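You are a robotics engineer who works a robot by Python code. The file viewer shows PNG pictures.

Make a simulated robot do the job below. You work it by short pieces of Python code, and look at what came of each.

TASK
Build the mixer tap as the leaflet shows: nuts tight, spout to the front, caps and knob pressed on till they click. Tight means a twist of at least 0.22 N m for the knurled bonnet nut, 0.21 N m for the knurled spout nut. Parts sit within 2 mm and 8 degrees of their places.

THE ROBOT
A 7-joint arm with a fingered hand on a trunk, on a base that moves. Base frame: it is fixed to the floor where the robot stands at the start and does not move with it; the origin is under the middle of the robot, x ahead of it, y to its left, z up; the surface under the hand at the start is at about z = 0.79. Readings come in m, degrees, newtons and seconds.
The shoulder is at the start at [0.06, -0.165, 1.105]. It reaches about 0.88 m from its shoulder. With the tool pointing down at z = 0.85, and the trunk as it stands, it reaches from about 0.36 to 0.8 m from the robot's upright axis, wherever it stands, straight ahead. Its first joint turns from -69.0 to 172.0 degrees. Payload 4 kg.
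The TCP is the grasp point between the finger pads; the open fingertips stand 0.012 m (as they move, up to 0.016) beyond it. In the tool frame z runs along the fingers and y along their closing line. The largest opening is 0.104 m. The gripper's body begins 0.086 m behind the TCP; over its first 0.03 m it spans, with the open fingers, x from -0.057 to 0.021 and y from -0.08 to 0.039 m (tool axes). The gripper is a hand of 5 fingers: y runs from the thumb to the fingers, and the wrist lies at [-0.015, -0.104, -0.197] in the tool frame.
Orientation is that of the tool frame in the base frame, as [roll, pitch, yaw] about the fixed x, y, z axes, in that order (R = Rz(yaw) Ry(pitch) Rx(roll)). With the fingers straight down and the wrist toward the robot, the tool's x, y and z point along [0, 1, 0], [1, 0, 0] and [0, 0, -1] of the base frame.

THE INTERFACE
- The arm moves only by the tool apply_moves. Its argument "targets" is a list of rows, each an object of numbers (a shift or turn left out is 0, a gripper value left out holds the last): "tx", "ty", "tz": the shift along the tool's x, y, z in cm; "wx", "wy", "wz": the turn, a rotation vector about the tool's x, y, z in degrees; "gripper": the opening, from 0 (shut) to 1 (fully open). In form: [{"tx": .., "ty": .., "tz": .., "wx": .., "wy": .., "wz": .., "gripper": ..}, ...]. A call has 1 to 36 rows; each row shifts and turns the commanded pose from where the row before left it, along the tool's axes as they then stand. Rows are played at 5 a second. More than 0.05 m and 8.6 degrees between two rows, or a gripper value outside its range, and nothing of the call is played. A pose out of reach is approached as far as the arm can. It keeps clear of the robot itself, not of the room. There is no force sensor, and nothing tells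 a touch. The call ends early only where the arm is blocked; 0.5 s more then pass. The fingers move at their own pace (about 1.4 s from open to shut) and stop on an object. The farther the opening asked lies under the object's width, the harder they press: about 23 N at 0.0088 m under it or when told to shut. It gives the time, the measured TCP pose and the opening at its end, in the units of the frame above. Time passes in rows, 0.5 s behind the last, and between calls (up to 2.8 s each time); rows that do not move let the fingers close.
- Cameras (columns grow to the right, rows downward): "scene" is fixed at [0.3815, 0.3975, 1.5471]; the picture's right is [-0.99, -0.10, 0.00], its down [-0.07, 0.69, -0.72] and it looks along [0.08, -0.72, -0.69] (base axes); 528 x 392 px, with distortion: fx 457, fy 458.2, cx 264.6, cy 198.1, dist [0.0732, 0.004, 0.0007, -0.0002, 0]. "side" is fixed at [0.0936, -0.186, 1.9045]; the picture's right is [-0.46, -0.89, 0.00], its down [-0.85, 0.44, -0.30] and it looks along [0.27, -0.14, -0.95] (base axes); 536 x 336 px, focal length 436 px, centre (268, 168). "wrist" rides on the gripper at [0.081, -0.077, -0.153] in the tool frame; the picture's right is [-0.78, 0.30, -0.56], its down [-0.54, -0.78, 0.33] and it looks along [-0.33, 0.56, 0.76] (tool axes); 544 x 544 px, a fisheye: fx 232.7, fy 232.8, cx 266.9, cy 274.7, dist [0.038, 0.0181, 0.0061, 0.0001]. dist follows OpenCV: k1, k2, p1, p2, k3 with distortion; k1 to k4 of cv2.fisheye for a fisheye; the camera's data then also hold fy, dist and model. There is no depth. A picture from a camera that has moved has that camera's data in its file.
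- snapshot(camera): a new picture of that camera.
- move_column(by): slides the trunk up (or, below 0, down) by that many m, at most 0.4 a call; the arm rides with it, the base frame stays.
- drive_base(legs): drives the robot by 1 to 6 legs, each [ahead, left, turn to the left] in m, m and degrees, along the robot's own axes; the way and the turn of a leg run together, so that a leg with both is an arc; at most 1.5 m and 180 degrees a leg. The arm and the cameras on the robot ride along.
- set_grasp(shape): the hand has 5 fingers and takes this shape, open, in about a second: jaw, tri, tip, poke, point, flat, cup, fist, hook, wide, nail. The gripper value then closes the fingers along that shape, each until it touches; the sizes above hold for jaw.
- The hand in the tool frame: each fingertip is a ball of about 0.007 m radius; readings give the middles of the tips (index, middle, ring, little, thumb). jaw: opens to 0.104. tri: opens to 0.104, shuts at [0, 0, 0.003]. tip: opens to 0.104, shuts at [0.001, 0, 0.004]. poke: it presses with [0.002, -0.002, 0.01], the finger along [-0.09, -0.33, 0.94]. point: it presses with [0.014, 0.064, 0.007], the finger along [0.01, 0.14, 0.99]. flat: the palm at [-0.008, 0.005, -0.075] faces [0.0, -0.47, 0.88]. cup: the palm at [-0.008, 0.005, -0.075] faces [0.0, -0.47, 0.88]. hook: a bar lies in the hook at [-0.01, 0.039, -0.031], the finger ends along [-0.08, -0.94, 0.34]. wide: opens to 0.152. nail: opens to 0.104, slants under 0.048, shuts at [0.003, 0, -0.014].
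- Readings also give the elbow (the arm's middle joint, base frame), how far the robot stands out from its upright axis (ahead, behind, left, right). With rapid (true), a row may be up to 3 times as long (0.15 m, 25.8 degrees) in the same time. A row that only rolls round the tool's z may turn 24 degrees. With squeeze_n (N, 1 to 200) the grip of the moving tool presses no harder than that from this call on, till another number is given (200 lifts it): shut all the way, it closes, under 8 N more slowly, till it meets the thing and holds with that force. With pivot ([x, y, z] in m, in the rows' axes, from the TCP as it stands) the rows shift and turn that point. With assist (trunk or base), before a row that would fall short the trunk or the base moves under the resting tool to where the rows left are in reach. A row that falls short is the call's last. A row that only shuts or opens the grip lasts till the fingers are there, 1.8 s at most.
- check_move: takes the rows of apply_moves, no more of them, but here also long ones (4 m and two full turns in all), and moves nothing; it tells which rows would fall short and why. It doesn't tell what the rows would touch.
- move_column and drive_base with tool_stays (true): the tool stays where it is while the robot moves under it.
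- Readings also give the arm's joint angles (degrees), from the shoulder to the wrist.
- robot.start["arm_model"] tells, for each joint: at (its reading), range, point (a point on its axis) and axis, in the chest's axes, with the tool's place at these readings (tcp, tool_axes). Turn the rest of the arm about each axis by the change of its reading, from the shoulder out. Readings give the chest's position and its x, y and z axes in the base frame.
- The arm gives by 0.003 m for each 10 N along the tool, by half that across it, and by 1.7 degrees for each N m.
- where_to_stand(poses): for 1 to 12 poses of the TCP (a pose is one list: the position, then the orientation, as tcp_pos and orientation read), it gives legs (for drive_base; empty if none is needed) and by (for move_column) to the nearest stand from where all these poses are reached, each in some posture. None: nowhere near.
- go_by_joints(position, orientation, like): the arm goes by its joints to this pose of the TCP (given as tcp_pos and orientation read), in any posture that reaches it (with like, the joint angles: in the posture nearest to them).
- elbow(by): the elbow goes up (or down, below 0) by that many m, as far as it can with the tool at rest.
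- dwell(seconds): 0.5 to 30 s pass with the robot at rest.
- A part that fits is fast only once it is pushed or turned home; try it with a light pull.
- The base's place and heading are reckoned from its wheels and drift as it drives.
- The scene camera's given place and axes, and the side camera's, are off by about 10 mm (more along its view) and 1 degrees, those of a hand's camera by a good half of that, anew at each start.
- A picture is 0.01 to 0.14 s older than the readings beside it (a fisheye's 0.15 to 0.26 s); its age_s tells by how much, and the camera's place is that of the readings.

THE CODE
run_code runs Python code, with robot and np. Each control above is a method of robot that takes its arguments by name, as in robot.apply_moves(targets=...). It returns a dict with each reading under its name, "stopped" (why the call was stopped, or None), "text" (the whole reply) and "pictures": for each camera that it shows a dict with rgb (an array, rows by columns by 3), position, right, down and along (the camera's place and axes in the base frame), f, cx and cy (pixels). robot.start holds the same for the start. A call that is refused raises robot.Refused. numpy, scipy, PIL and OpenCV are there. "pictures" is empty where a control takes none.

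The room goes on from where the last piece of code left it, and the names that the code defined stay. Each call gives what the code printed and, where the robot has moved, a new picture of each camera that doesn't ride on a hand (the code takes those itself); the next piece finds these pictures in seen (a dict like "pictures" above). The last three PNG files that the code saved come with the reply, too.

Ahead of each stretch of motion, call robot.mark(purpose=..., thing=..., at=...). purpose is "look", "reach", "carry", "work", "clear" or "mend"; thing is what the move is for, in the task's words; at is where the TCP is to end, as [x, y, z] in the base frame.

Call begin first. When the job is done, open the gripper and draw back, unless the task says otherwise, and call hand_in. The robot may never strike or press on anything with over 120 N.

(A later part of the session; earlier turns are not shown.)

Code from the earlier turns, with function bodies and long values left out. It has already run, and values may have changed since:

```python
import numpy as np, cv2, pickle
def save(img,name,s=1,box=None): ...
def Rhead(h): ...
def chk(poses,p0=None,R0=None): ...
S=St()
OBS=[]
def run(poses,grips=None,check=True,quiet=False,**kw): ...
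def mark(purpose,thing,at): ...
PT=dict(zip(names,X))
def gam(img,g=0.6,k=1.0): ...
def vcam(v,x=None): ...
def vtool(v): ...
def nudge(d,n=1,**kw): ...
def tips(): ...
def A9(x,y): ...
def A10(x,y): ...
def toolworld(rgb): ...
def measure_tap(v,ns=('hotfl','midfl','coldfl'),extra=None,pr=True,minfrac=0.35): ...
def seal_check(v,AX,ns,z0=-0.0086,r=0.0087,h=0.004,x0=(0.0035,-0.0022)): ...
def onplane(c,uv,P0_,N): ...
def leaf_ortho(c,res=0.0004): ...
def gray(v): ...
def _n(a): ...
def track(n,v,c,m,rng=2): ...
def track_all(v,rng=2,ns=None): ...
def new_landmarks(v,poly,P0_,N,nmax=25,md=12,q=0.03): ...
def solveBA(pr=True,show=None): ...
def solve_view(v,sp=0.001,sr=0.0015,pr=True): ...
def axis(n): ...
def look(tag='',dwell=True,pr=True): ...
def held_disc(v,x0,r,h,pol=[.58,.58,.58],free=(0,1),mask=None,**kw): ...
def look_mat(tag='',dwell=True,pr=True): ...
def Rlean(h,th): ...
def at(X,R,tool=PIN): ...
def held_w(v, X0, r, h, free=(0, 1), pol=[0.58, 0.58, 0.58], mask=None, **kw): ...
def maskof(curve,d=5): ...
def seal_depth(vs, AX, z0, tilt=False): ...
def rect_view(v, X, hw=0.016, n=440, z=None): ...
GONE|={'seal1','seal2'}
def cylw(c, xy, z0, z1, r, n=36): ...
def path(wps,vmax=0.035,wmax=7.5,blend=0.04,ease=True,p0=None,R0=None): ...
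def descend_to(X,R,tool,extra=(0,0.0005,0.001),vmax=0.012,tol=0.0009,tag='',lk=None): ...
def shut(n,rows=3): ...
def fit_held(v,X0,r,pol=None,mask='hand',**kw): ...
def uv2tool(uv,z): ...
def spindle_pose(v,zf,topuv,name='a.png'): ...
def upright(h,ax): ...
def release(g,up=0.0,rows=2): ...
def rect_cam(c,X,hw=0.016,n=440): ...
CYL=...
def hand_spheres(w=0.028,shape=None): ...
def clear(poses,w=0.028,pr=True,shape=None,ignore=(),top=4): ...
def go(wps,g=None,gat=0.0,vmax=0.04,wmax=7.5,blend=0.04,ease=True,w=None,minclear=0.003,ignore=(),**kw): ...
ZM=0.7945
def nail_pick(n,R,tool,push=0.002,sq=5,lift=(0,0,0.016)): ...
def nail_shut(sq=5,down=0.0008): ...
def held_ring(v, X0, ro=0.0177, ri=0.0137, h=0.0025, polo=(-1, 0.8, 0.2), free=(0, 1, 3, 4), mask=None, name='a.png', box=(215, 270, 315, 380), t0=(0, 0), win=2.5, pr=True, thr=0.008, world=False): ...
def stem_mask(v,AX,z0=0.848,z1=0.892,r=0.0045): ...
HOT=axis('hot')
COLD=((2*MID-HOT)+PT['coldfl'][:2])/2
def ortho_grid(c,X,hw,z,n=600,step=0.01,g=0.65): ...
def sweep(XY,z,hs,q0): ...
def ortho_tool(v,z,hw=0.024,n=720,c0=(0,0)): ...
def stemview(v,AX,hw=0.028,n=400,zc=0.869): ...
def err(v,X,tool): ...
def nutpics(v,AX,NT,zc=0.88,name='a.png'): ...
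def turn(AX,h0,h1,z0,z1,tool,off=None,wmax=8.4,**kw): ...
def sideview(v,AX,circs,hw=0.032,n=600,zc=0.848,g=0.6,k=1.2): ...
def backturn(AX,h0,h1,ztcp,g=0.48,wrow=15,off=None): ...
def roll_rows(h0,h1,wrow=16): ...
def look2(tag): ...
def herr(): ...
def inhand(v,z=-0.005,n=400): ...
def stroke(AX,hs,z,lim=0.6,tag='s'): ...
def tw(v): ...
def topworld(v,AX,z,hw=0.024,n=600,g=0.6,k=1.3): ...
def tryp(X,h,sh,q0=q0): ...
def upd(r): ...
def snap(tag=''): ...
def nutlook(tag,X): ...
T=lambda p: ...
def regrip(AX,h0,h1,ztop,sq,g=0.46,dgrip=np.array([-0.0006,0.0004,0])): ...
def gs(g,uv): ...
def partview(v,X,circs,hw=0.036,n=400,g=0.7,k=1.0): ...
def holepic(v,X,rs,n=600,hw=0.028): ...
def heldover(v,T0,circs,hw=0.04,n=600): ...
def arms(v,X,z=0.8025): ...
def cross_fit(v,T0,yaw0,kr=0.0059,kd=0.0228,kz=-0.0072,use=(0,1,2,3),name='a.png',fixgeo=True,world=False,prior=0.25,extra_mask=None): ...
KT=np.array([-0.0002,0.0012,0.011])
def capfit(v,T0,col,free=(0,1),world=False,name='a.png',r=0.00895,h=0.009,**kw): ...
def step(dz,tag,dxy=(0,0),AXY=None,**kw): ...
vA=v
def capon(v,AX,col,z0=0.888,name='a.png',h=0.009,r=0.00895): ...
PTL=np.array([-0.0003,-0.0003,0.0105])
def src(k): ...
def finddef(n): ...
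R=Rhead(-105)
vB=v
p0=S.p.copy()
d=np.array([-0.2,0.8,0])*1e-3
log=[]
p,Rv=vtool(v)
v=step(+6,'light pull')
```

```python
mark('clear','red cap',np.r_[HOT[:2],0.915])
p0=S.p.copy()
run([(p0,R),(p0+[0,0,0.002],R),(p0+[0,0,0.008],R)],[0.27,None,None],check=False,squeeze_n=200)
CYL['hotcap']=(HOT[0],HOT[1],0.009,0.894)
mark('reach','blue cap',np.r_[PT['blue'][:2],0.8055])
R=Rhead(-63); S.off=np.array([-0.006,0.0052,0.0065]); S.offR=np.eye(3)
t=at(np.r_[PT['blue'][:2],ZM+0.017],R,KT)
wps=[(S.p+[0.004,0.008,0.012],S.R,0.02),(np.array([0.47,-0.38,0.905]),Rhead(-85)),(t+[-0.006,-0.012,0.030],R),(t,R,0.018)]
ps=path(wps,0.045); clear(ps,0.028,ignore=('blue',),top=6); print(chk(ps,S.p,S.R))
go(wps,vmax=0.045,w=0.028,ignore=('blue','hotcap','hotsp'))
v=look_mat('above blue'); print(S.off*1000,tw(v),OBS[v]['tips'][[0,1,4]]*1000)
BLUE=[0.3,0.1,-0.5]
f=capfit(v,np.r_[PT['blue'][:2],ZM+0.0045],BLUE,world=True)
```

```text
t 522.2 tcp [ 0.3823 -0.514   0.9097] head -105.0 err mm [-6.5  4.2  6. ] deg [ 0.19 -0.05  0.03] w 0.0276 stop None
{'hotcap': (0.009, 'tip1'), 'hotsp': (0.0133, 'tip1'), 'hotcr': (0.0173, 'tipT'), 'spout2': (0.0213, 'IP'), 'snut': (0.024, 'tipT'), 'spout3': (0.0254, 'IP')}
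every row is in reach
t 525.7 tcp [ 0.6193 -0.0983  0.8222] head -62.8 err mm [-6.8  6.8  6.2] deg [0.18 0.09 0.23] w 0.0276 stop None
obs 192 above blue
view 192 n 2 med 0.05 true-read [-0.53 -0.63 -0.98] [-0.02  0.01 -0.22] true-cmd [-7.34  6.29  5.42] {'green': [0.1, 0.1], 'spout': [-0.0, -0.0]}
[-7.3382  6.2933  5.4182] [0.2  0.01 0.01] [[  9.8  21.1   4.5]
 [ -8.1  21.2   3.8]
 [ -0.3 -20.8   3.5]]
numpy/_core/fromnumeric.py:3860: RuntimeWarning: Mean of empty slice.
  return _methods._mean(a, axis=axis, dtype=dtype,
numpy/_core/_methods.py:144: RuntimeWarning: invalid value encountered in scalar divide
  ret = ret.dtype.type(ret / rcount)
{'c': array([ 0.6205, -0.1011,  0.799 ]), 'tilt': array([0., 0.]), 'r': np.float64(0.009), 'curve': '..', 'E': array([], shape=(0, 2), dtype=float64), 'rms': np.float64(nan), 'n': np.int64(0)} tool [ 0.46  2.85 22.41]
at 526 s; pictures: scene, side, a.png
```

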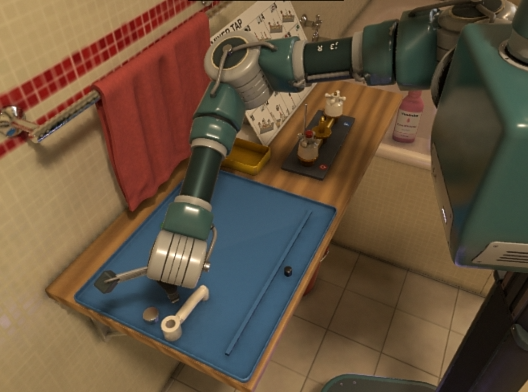

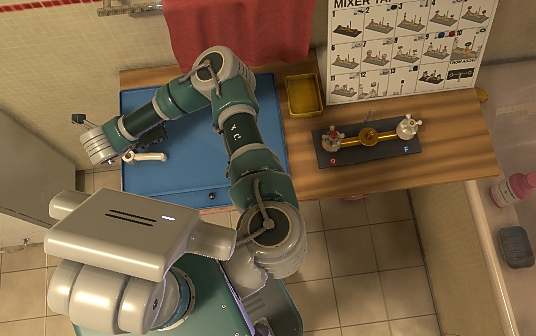

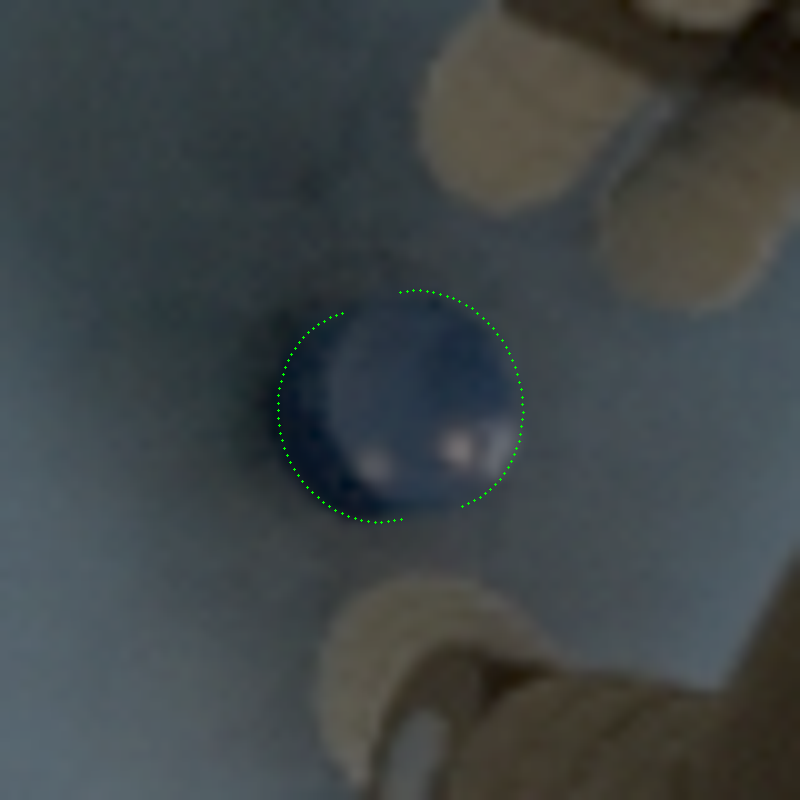

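```python
X=np.array([0.6205,-0.1011,ZM])
KT=np.array([-0.0002,0.0010,0.011])
go([(at(X+[0,0,0.006],R,KT),R,0.008),(at(X-[0,0,0.0008],R,KT),R,0.004)],blend=0.002,ignore=('blue',))
v=look_mat('blue low',pr=True); c=vcam(v); p,Rv=vtool(v)
print(S.off*1000,Rv.T@(X-p)*1000)
f=capfit(v,X+[0,0,0.0045],[0.6,0.2,-0.7],world=True)
```

```text
t 527.6 tcp [ 0.6213 -0.1001  0.8082] head -62.8 err mm [-6.2  6.3  8.9] deg [0.22 0.   0.23] w 0.0276 stop None
obs 193 blue low
view 193 n 2 med 0.04 true-read [ 0.95  0.04 -1.74] [-0.03  0.   -0.12] true-cmd [-5.38  6.37  7.17] {'green': [0.1, 0.1], 'spout': [-0.0, -0.0]}
[-5.3819  6.3742  7.1716] [-1.9812  0.2064 11.9531]
{'c': array([ 0.6202, -0.1008,  0.799 ]), 'tilt': array([0., 0.]), 'r': np.float64(0.009), 'curve': '..', 'E': '..', 'rms': np.float64(0.2488), 'n': np.int64(7)} tool [-2.13 -0.21  7.45]
at 528 s; pictures: scene, side, a.png
```

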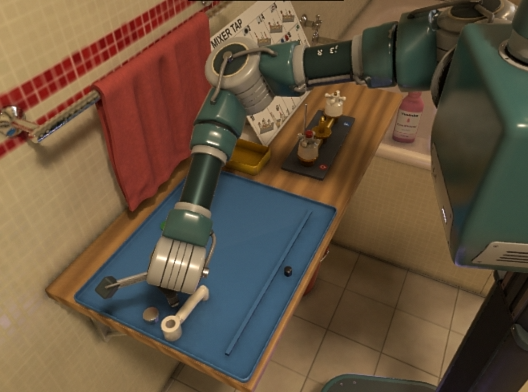

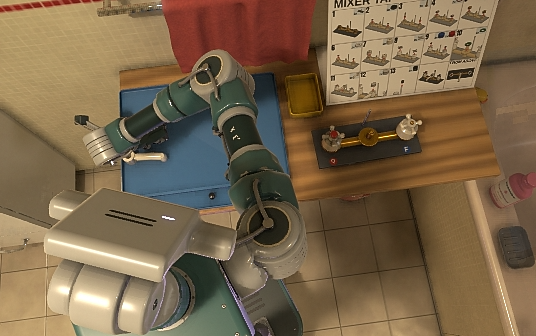

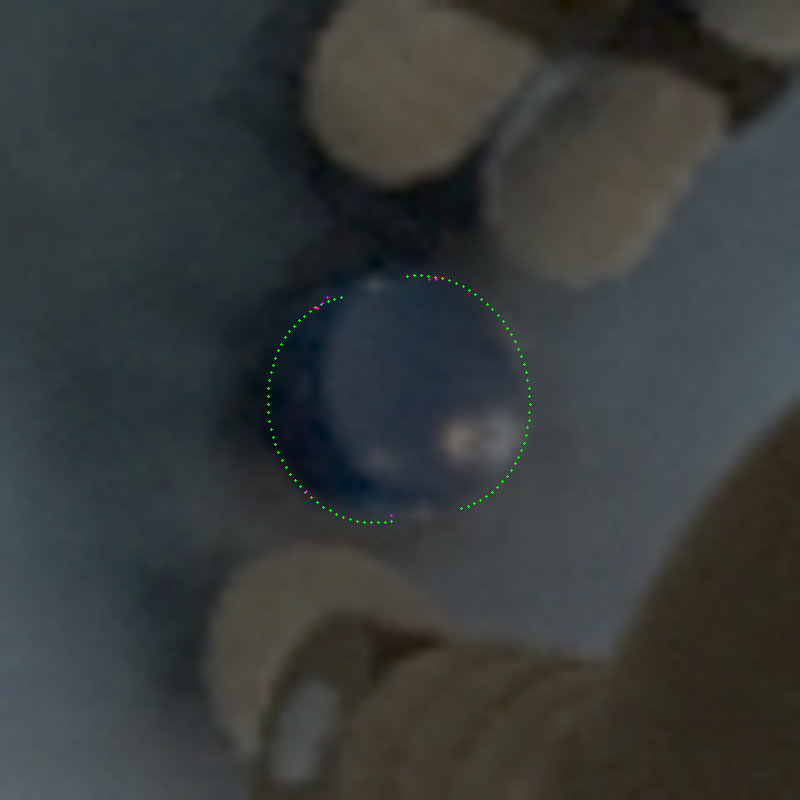

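```python
p1=S.p+R@np.array([-0.0018,-0.0004,-0.0005])
run([(p1,R)]*3,[None,0.0,None],check=False,squeeze_n=7); GONE.add('blue')
v=look_mat('blue gripped',pr=False); print(OBS[v]['tips'][[0,1,4]]*1000,S.last['width'],S.off*1000)
f0=capfit(v,X+[0,0,0.0045],[0.6,0.2,-0.7],world=True,name='b.png',thr=0.004)
if abs(S.last['width']-0.0115)<0.003:
    mark('carry','blue cap',np.r_[COLD[:2],0.893])
    nudge([0,0,20],3)
    v=look_mat('blue lifted',pr=False); print(OBS[v]['tips'][[0,1,4]]*1000,S.last['width'])
    f=capfit(v,[0,0.0003,0.007],[0.6,0.2,-0.7],thr=0.004)
```

```text
t 530.0 tcp [ 0.6196 -0.1002  0.8085] head -62.9 err mm [-6.1  6.7  8.7] deg [ 0.36 -0.04  0.13] w 0.0081 stop None
obs 194 blue gripped
[[  9.    9.    3.4]
 [ -9.7  11.6   3.4]
 [ -1.  -14.9   3. ]] 0.0086 [-5.9517  6.7232  7.1774]
{'c': array([ 0.6189, -0.0998,  0.799 ]), 'tilt': array([0., 0.]), 'r': np.float64(0.009), 'curve': '..', 'E': '..', 'rms': np.float64(0.3215), 'n': np.int64(25)} tool [-0.7  -0.79  7.96]
t 531.5 tcp [ 0.6199 -0.1013  0.8264] head -62.8 err mm [-5.8  5.6  6.6] deg [ 0.27 -0.09  0.23] w 0.0095 stop None
obs 195 blue lifted
[[ 10.2   9.8   4.1]
 [ -9.7  11.6   3.4]
 [ -1.  -14.9   3. ]] 0.0096
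{'c': array([ 0.6187, -0.1001,  0.8202]), 'tilt': array([0., 0.]), 'r': np.float64(0.009), 'curve': '..', 'E': '..', 'rms': np.float64(0.1596), 'n': np.int64(40)} tool [-0.48 -1.42  7.01]
at 532 s; pictures: scene, side, b.png, a.png
```

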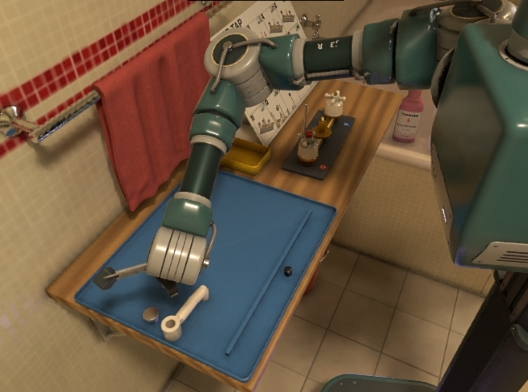

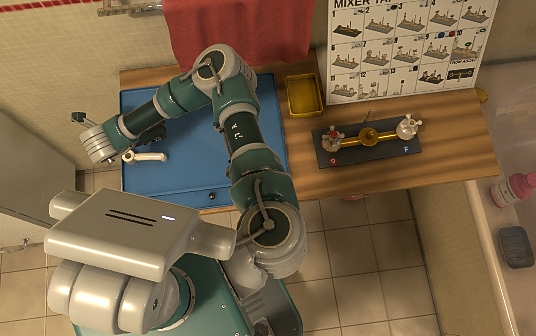

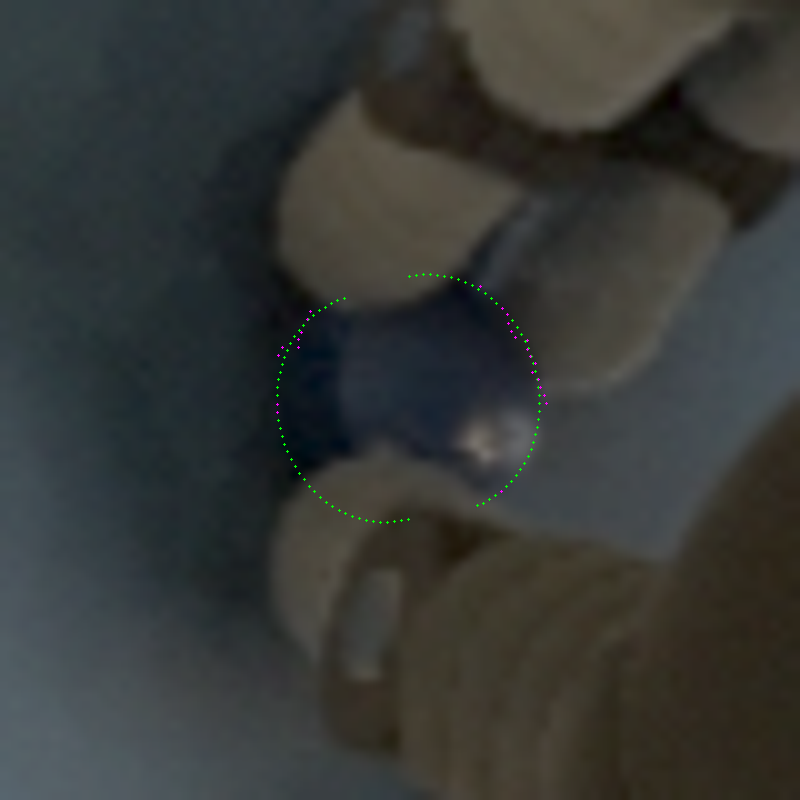

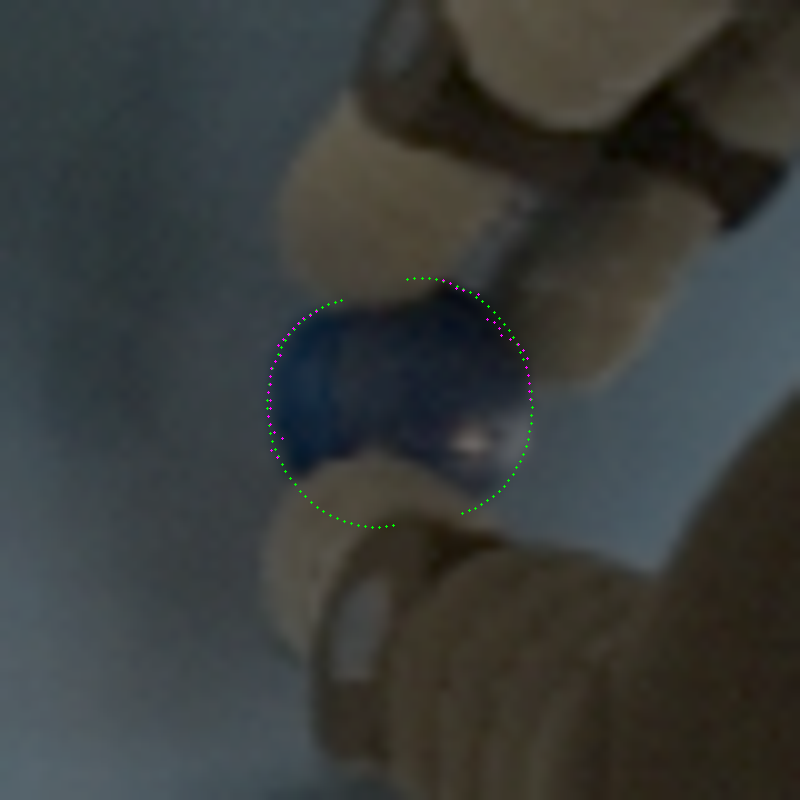

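```python
KM=np.array([-0.0005,-0.0008,0.0073]); KB=KM+[0,0,0.0045]
R=Rhead(-110); S.off=np.array([-0.0055,0.0045,0.005]); S.offR=np.eye(3)
CT=COLD[:2]+np.array([-0.0006,-0.0001])
t=at(np.r_[CT,0.8965],R,KB); p0=S.p.copy()
wps=[(p0+[-0.008,-0.015,0.03],S.R,0.025),(np.array([0.50,-0.30,0.905]),Rhead(-78)),(np.array([0.425,-0.5,0.925]),Rhead(-95)),(t+[0.015,0.04,0.016],R),(t,R,0.012)]
ps=path(wps,0.045); clear(ps,0.012,top=6); print(chk(ps,S.p,S.R),len(ps))
```

```text
{'coldsp': (0.0045, 'tipT'), 'coldcr': (0.0108, 'tipT'), 'rod': (0.0204, 'tip0'), 'hotcap': (0.0253, 'tipT'), 'coldsh': (0.0258, 'tipT'), 'hotsp': (0.0306, 'tipT')}
every row is in reach 21
at 532 s; pictures: scene, side
```

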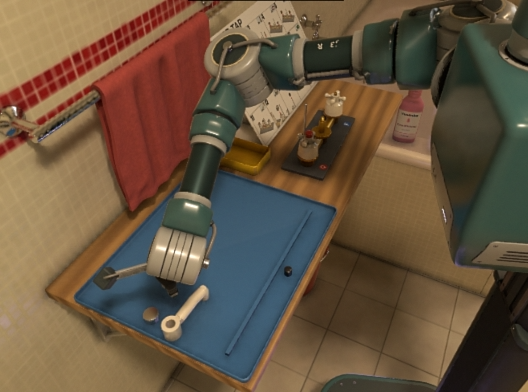

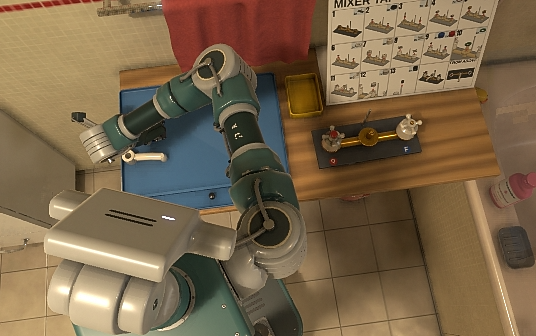

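```python
go(wps,vmax=0.045,minclear=0.001)
v=look('blue over cold'); print(S.off*1000,tw(v),OBS[v]['tips'][[0,1,4]]*1000,S.last['width'])
BL=[0.7,0.4,-0.2]
f=capfit(v,KM,BL,thr=0.006); print(err(v,np.r_[CT,0.8965],f['t']+[0,0,0.0045]))
save(gam(stemview(v,COLD,n=800,zc=0.893,hw=0.022),0.8,1.1),'b.png')
```

```text
close: {'coldsp': (0.0045, 'tipT'), 'coldcr': (0.0108, 'tipT')}
t 536.6 tcp [ 0.32   -0.704   0.9072] head -109.7 err mm [-7.   5.7  3.9] deg [0.35 0.09 0.33] w 0.0071 stop None
obs 196 blue over cold
view 196 n 49 med 0.04 true-read [0.18 0.28 1.04] [ 0.01 -0.05 -0.19] true-cmd [-6.81  6.16  4.94] {}
[-6.811   6.1628  4.9387] [ 0.23 -0.03  0.14] [[  9.4   9.4   4.7]
 [ -8.5  11.4   3.5]
 [ -0.1 -15.3   3. ]] 0.0075
{'c': array([ 0.3211, -0.7024,  0.9009]), 'tilt': array([0., 0.]), 'r': np.float64(0.009), 'curve': '..', 'E': '..', 'rms': np.float64(0.1688), 'n': np.int64(44)} tool [ 0.49 -1.33  7.3 ]
[ 0.2003 -1.8707  0.0577]
at 537 s; pictures: scene, side, a.png, b.png
```

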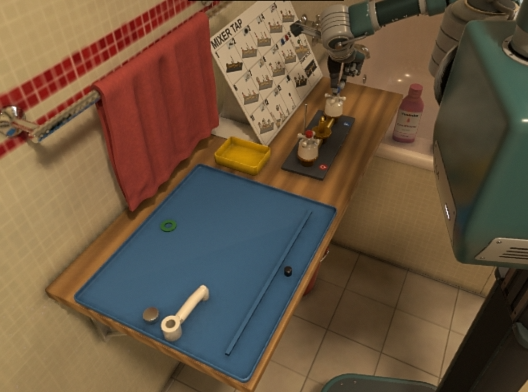

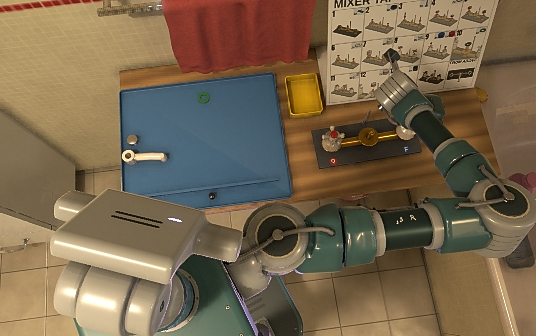

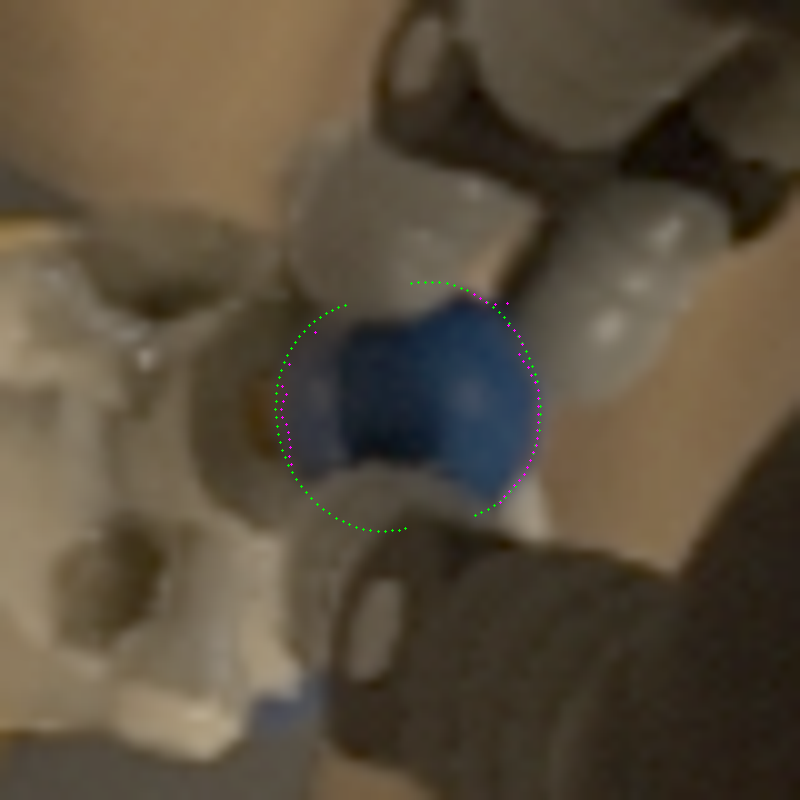

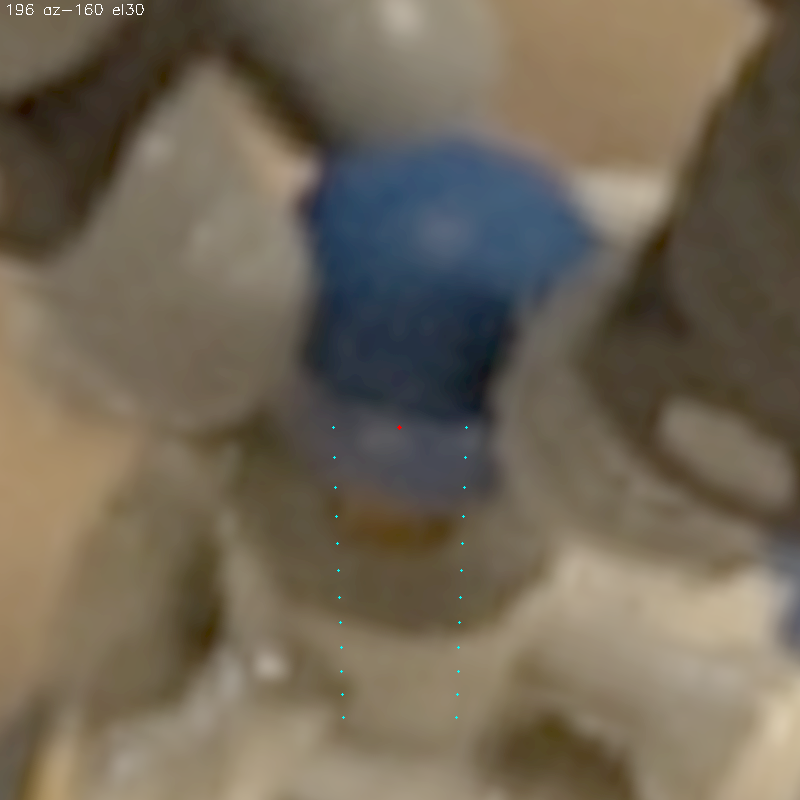

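```python
def crop(v,box,k,g=0.6,circs=()):
    c=vcam(v); im=gam(c.rgb,g); x0,y0,x1,y1=box
    im=np.ascontiguousarray(cv2.resize(im[y0:y1,x0:x1],None,fx=k,fy=k,interpolation=cv2.INTER_CUBIC))
    p,Rv=vtool(v)
    for (T,r_,col) in circs:
        a=np.linspace(0,2*np.pi,48,endpoint=False); P=np.array(T)+np.stack([np.cos(a),np.sin(a),0*a],1)*r_
        for q in c.proj(p+P@Rv.T): cv2.circle(im,tuple(np.round((q-[x0,y0]+0.5)*k).astype(int)),1,col,-1)
    return im
c=vcam(196); p,Rv=vtool(196); u=c.proj((p+Rv@KM)[None])[0]; box=tuple(np.round(np.r_[u-24,u+24]).astype(int)); print(box)
cs=[((0,0.0003,0.0025),0.009,(0,255,0)),((0,0.0003,0.0115),0.009,(255,255,0))]
save(np.hstack([crop(i,box,12,circs=cs) for i in (174,196)]),'a.png')
save(np.hstack([crop(i,box,12,circs=cs) for i in (175,195)]),'b.png')
print(OBS[174]['tips'][[0,1,4]]*1000)
```

```text
(np.int64(231), np.int64(308), np.int64(279), np.int64(356))
[[  9.   12.3   4.1]
 [ -9.4  11.4   4.2]
 [ -0.1 -13.9   3.4]]
at 537 s; pictures: a.png, b.png
```

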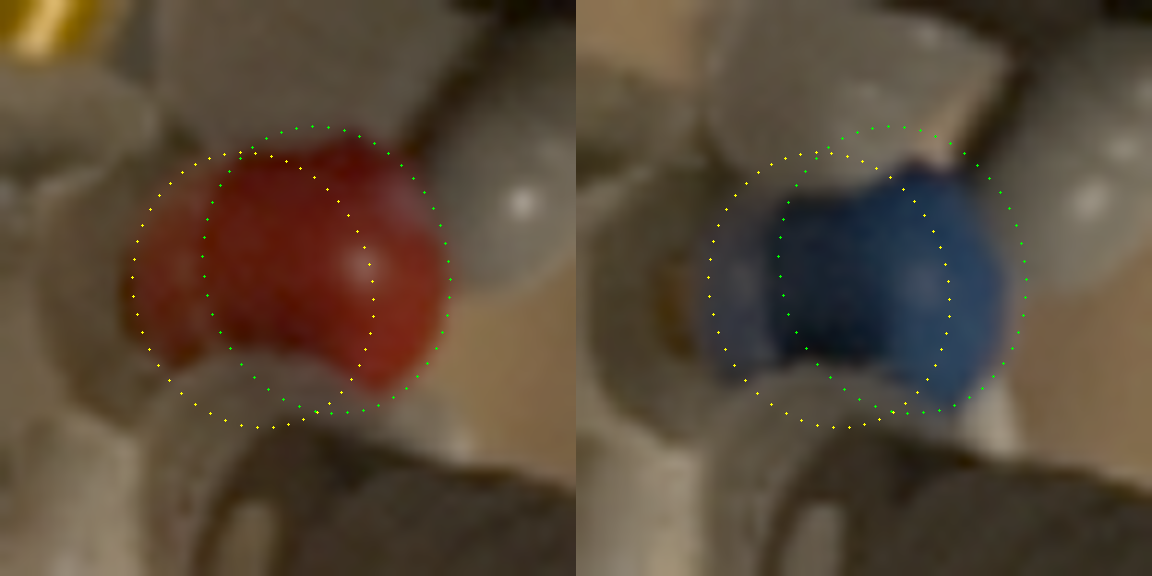

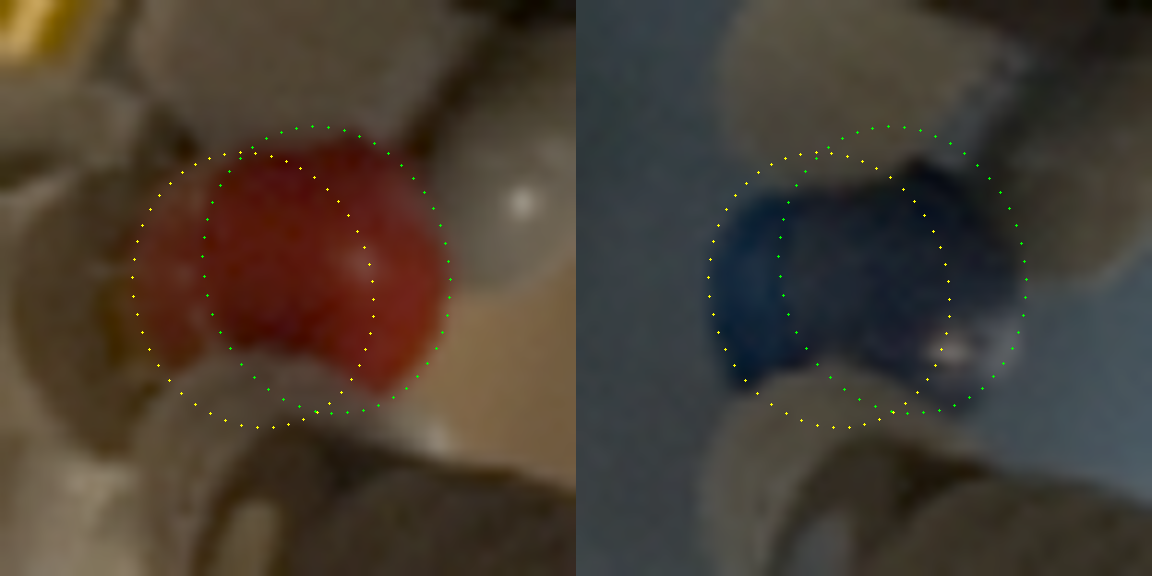

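```python
save(np.hstack([sideview(174,HOT,[(0.0037,0.883),(0.010,0.883)],hw=0.02,n=700,zc=0.884,g=0.7),sideview(196,COLD,[(0.0037,0.883),(0.010,0.883)],hw=0.02,n=700,zc=0.884,g=0.7)]),'a.png')
```

```text
at 537 s; pictures: a.png
```

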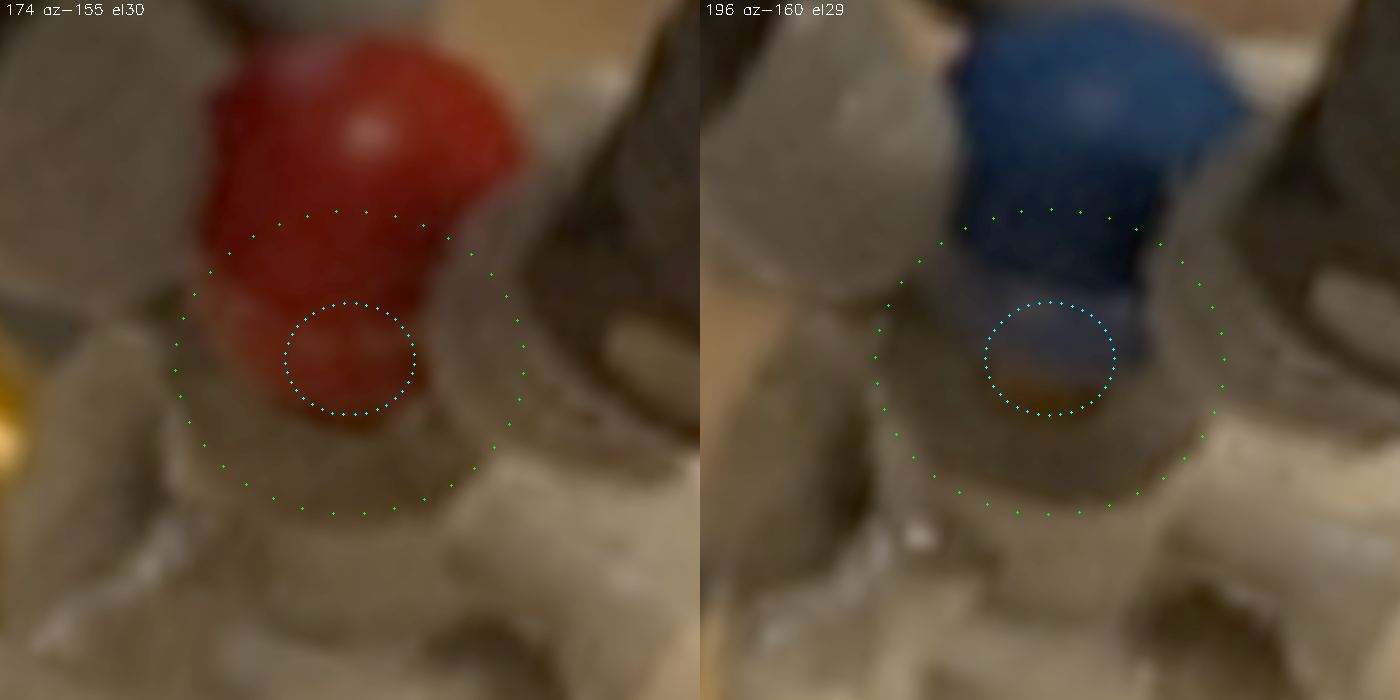

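```python
KB=np.array([0.0002,-0.00125,0.0117]); KM=KB-[0,0,0.0045]
e=err(v,np.r_[CT,0.8922],KB); print(e)
nudge(e,2)
v=look('blue at tip'); e=err(v,np.r_[CT,0.892],KB); print(e,S.off*1000)
save(crop(v,box,12,circs=[(KB-[0,0,0.009],0.009,(0,255,0)),(KB,0.009,(255,255,0))]),'a.png')
```

```text
[ 0.4962 -1.8945 -4.3435]
t 538.0 tcp [ 0.3221 -0.7066  0.9046] head -109.8 err mm [-5.4  5.   5.6] deg [0.22 0.03 0.23] w 0.0089 stop None
obs 197 blue at tip
view 197 n 48 med 0.03 true-read [-0.32  0.65  0.15] [ 0.01 -0.07 -0.18] true-cmd [-5.6   5.43  5.6 ] {}
[-1.2093  0.7314 -0.8572] [-5.6043  5.4314  5.5957]
at 539 s; pictures: scene, side, a.png
```

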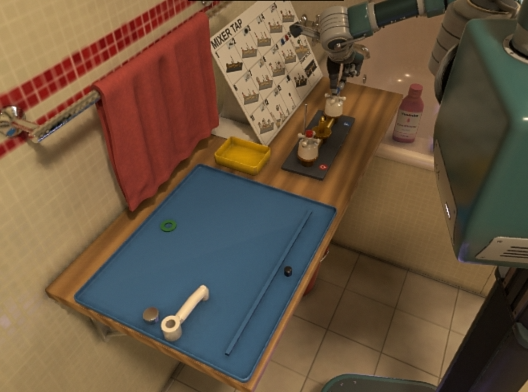

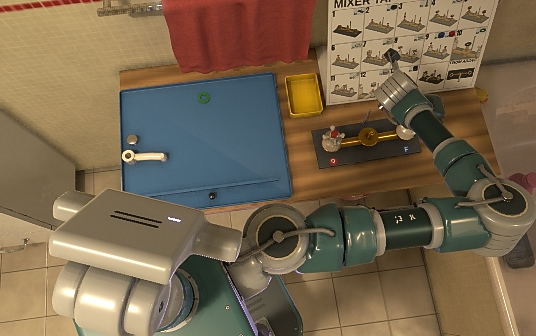

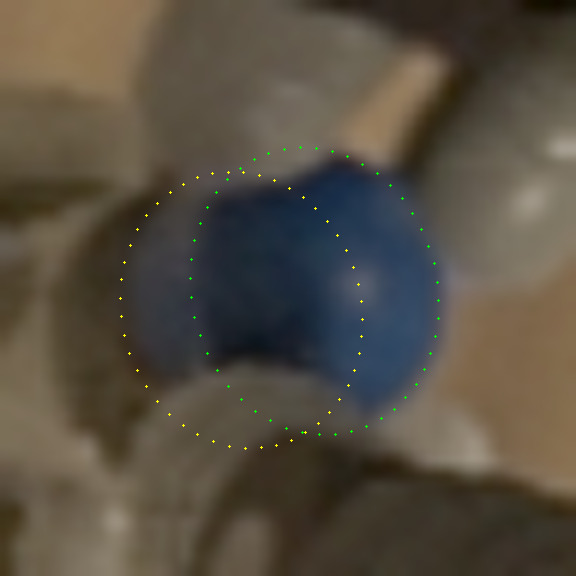

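```python
nudge([-1.0,0.6,-1.5],1)
v=look('blue at tip 2'); e=err(v,np.r_[CT,0.891],KB); print(e,S.off*1000)
```

```text
t 539.3 tcp [ 0.3223 -0.7077  0.9035] head -109.7 err mm [-4.2  3.3  6. ] deg [0.22 0.03 0.33] w 0.0094 stop None
obs 198 blue at tip 2
view 198 n 47 med 0.04 true-read [-1.22  1.4   0.5 ] [ 0.01 -0.09 -0.1 ] true-cmd [-5.5   4.58  6.34] {}
[-0.3164  0.9849 -1.1047] [-5.5023  4.5782  6.343 ]
at 540 s; pictures: scene, side
```

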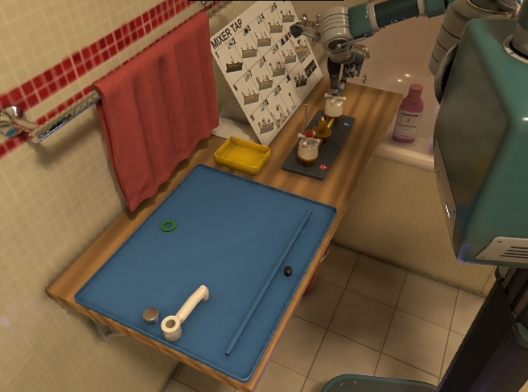

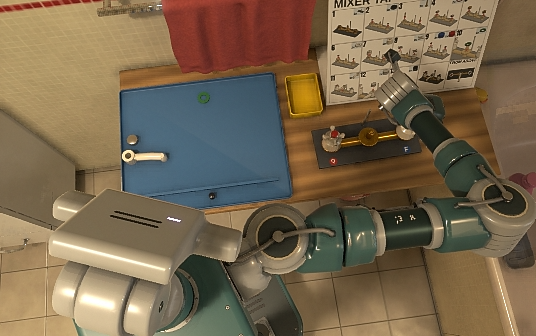

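```python
p0=S.p.copy(); d=np.array([-0.3,1.0,0])*1e-3
run([(p0+d+[0,0,-z*1e-3],R) for z in (0.6,2.0,3.8,5.6,7.2)])
v=look('blue on tip'); e=err(v,np.r_[CT,0.884],KB); print(e,S.off*1000,OBS[v]['tips'][[0,1,4]]*1000,S.last['width'])
save(crop(v,box,12,circs=[(KB-[0,0,0.009],0.009,(0,255,0)),(KB,0.009,(255,255,0))]),'a.png')
save(gam(stemview(v,COLD,n=800,zc=0.886,hw=0.022),0.8,1.1),'b.png')
```

```text
t 541.2 tcp [ 0.3199 -0.7063  0.8977] head -109.8 err mm [-6.3  3.7  7.4] deg [0.22 0.03 0.23] w 0.0085 stop None
obs 199 blue on tip
view 199 n 47 med 0.04 true-read [ 1.01  0.05 -0.75] [-0.02 -0.07 -0.19] true-cmd [-5.37  3.82  6.8 ] {}
[-0.1418  0.7477 -1.359 ] [-5.3733  3.8208  6.798 ] [[  8.1   7.6   4.8]
 [ -8.8  11.8   4.3]
 [ -1.6 -14.8   3.4]] 0.0081
at 542 s; pictures: scene, side, a.png, b.png
```

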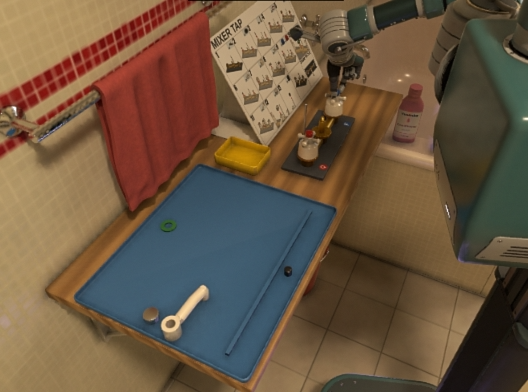

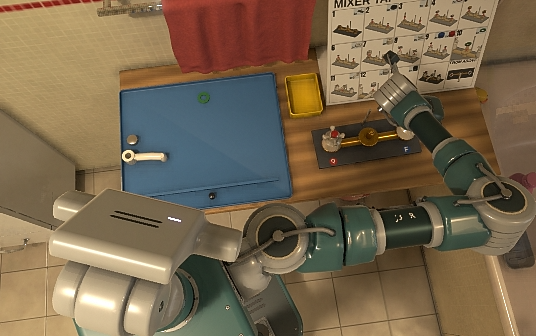

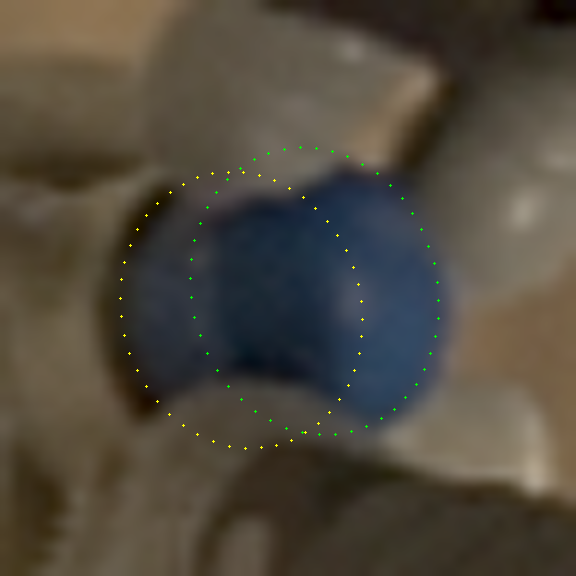

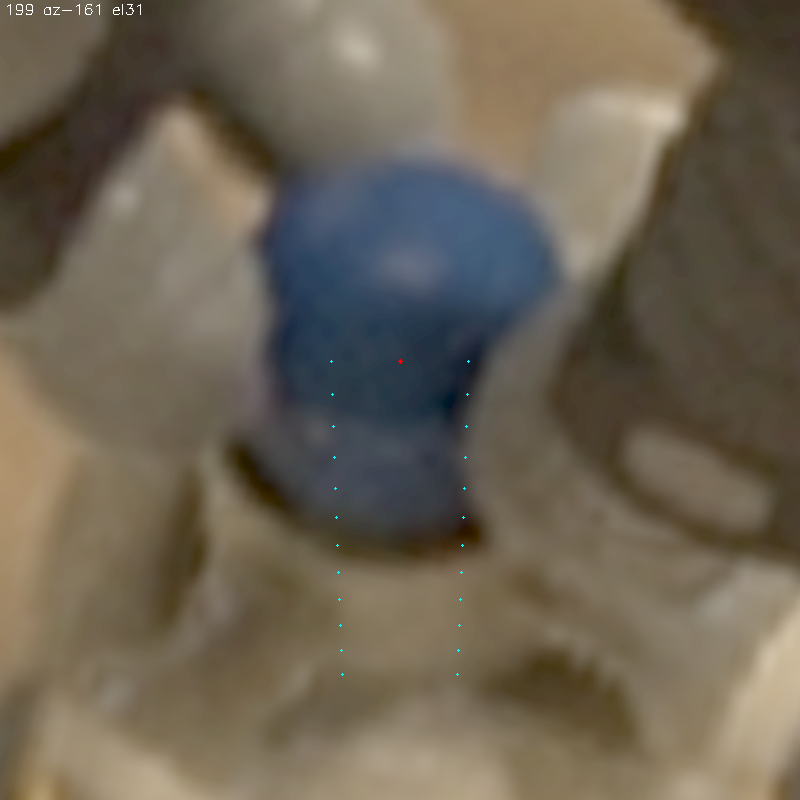

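```python
nudge([0,0.5,-2.2],1,quiet=True)
run([(S.p,R)]*3,[0.24,None,None],check=False,squeeze_n=200); print(S.last['width'])
mark('work','blue cap',np.r_[COLD[:2],0.904])
p0=S.p.copy(); run([(p0+[0,0,z*1e-3],R) for z in (5,11,15)],check=False)
v=look('blue on stem'); vA=v
f=capon(v,COLD,BL)
save(gam(stemview(v,COLD,n=600,zc=0.886,hw=0.016),0.7,1.1),'b.png')
```

```text
t 544.2 tcp [ 0.3215 -0.7057  0.8943] head -109.8 err mm [-4.7  3.8  6.2] deg [0.22 0.03 0.23] w 0.0291 stop None
0.0291
t 545.2 tcp [ 0.3225 -0.7058  0.9075] head -109.7 err mm [-3.7  3.7  4.4] deg [0.26 0.12 0.33] w 0.0272 stop None
obs 200 blue on stem
view 200 n 47 med 0.03 true-read [-1.07  0.92 -0.01] [-0.03 -0.13 -0.1 ] true-cmd [-4.76  4.5   4.33] {}
view 200 along 0.81 right 0.29 (mm, at mid z 0.8880) tan 0.58 rms 0.15 n 46
at 546 s; pictures: scene, side, a.png, b.png
```

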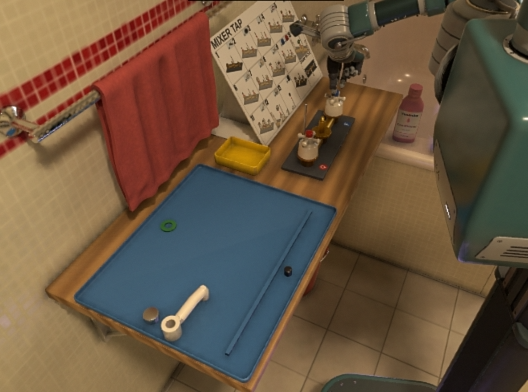

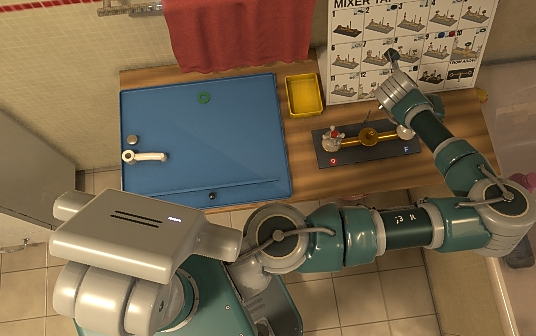

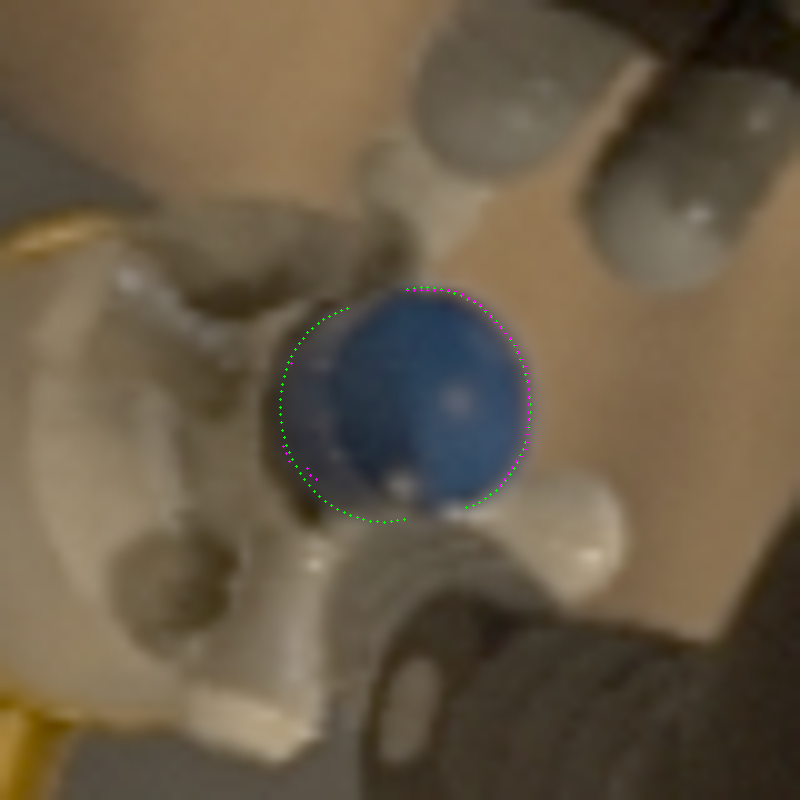

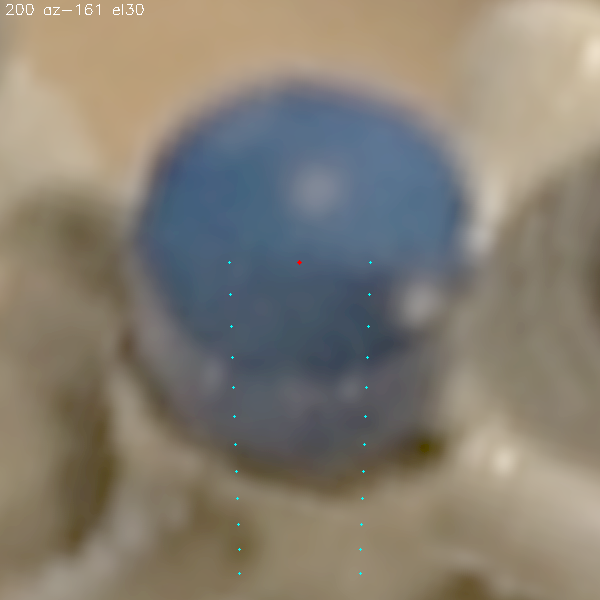

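```python
e=err(v,np.r_[CT,0.8935],PTL); print(e)
p1=S.p+np.array([e[0],e[1],1.5])*1e-3
run([(p1,R)]*2,[0.0,None],check=False,squeeze_n=20)
print(np.round(np.array(S.last['fingertips'])[[0,1,4]]*1000,1),S.last['width'])
log=[]
v=look('blue bunch',pr=False); e=err(v,np.r_[CT,0.8935],PTL); p,Rv=vtool(v); print(e,p,S.off*1000,S.last['width'])
```

```text
[ 0.0422  0.2913 -3.3871]
t 546.5 tcp [ 0.3206 -0.7046  0.9089] head -109.8 err mm [-5.6  4.6  4.3] deg [0.22 0.03 0.23] w 0.0137 stop None
[[  8.7  11.9   4.1]
 [ -8.9  10.3   4.5]
 [  0.2 -15.    3.2]] 0.0137
obs 201 blue bunch
[ 0.1216  0.4149 -4.759 ] [ 0.3214 -0.7051  0.9088] [-4.8816  4.0847  4.201 ] 0.0001
at 547 s; pictures: scene, side
```

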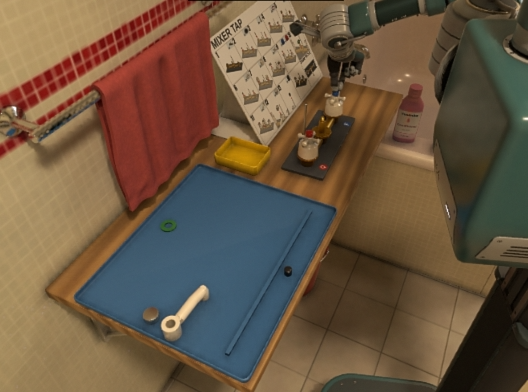

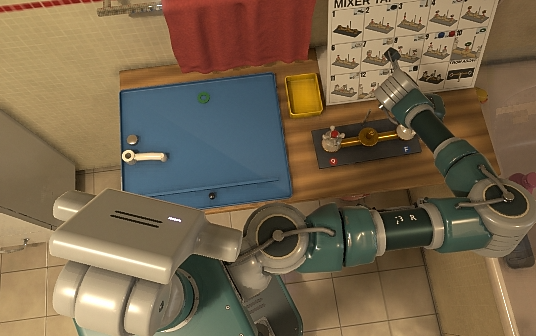

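```python
p0=S.p.copy(); d=np.array([0.1,0.3,0])*1e-3
run([(p0+d+[0,0,-z*1e-3],R) for z in (3,6,9,12,15,17.5)],check=False)
v=look('blue press',pr=False); p,Rv=vtool(v); print('cmd z %.4f true z %.4f give %.1f'%(S.p[2],p[2],S.off[2]*1000),p[:2],S.last['width'])
save(np.hstack([gam(stemview(i,COLD,n=600,zc=0.886,hw=0.018),0.7,1.1) for i in (vA,v)]),'b.png')
```

```text
t 548.8 tcp [ 0.327  -0.7026  0.9014] head -109.5 err mm [ 0.7  6.3 14.3] deg [-0.36 -0.72  0.53] w 0.0001 stop None
obs 202 blue press
cmd z 0.8871 true z 0.9014 give 14.3 [ 0.3266 -0.7035] 0.0001
at 549 s; pictures: scene, side, b.png
```

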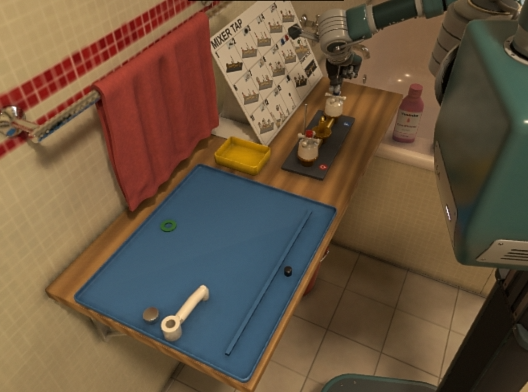

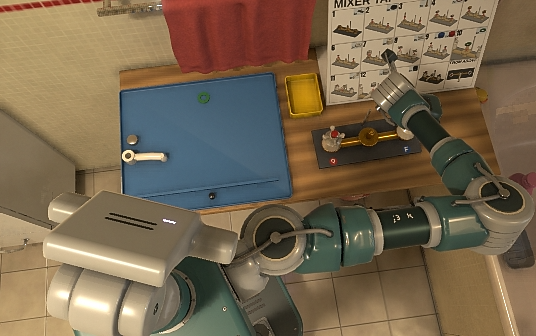

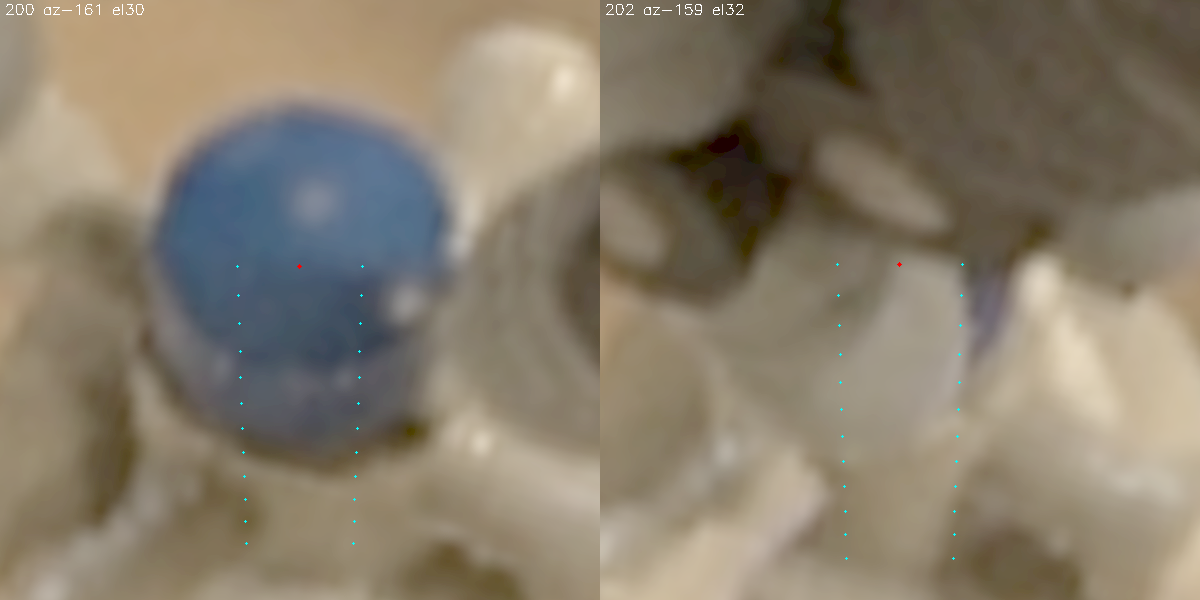

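```python
print(np.round(OBS[v]['tips'][[0,1,4]]*1000,1))
p0=S.p.copy()
run([(p0+[0,0,z*1e-3],R) for z in (4,10,16,19,19,19)],[None,None,None,0.26,None,None],check=False,squeeze_n=200)
v=look('blue pressed'); vB=v; p,Rv=vtool(v); print(p,S.off*1000,S.last['width'])
f=capon(v,COLD,BL)
save(np.hstack([gam(stemview(i,COLD,n=600,zc=0.886,hw=0.016),0.7,1.1) for i in (vA,vB)]),'b.png')
save(np.hstack([gam(stemview(i,COLD,n=600,zc=0.876,hw=0.04),0.7,1.1) for i in (vA,vB)]),'c.png')
```

```text
[[  5.7  -1.8   1.8]
 [-10.2  -8.1  -3.3]
 [ -0.9   9.2  -3.9]]
t 551.1 tcp [ 0.3222 -0.7057  0.9111] head -109.9 err mm [-4.1  3.2  5. ] deg [ 0.28 -0.1   0.13] w 0.0101 stop None
obs 203 blue pressed
view 203 n 46 med 0.03 true-read [-0.72  1.04  0.24] [-0.05  0.04 -0.08] true-cmd [-4.65  4.13  5.19] {}
[ 0.3217 -0.7048  0.9112] [-4.6466  4.1263  5.1873] 0.0101
view 203 along -0.48 right -0.74 (mm, at mid z 0.8880) tan 0.57 rms 0.31 n 40
at 552 s; pictures: scene, side, a.png, b.png, c.png
```

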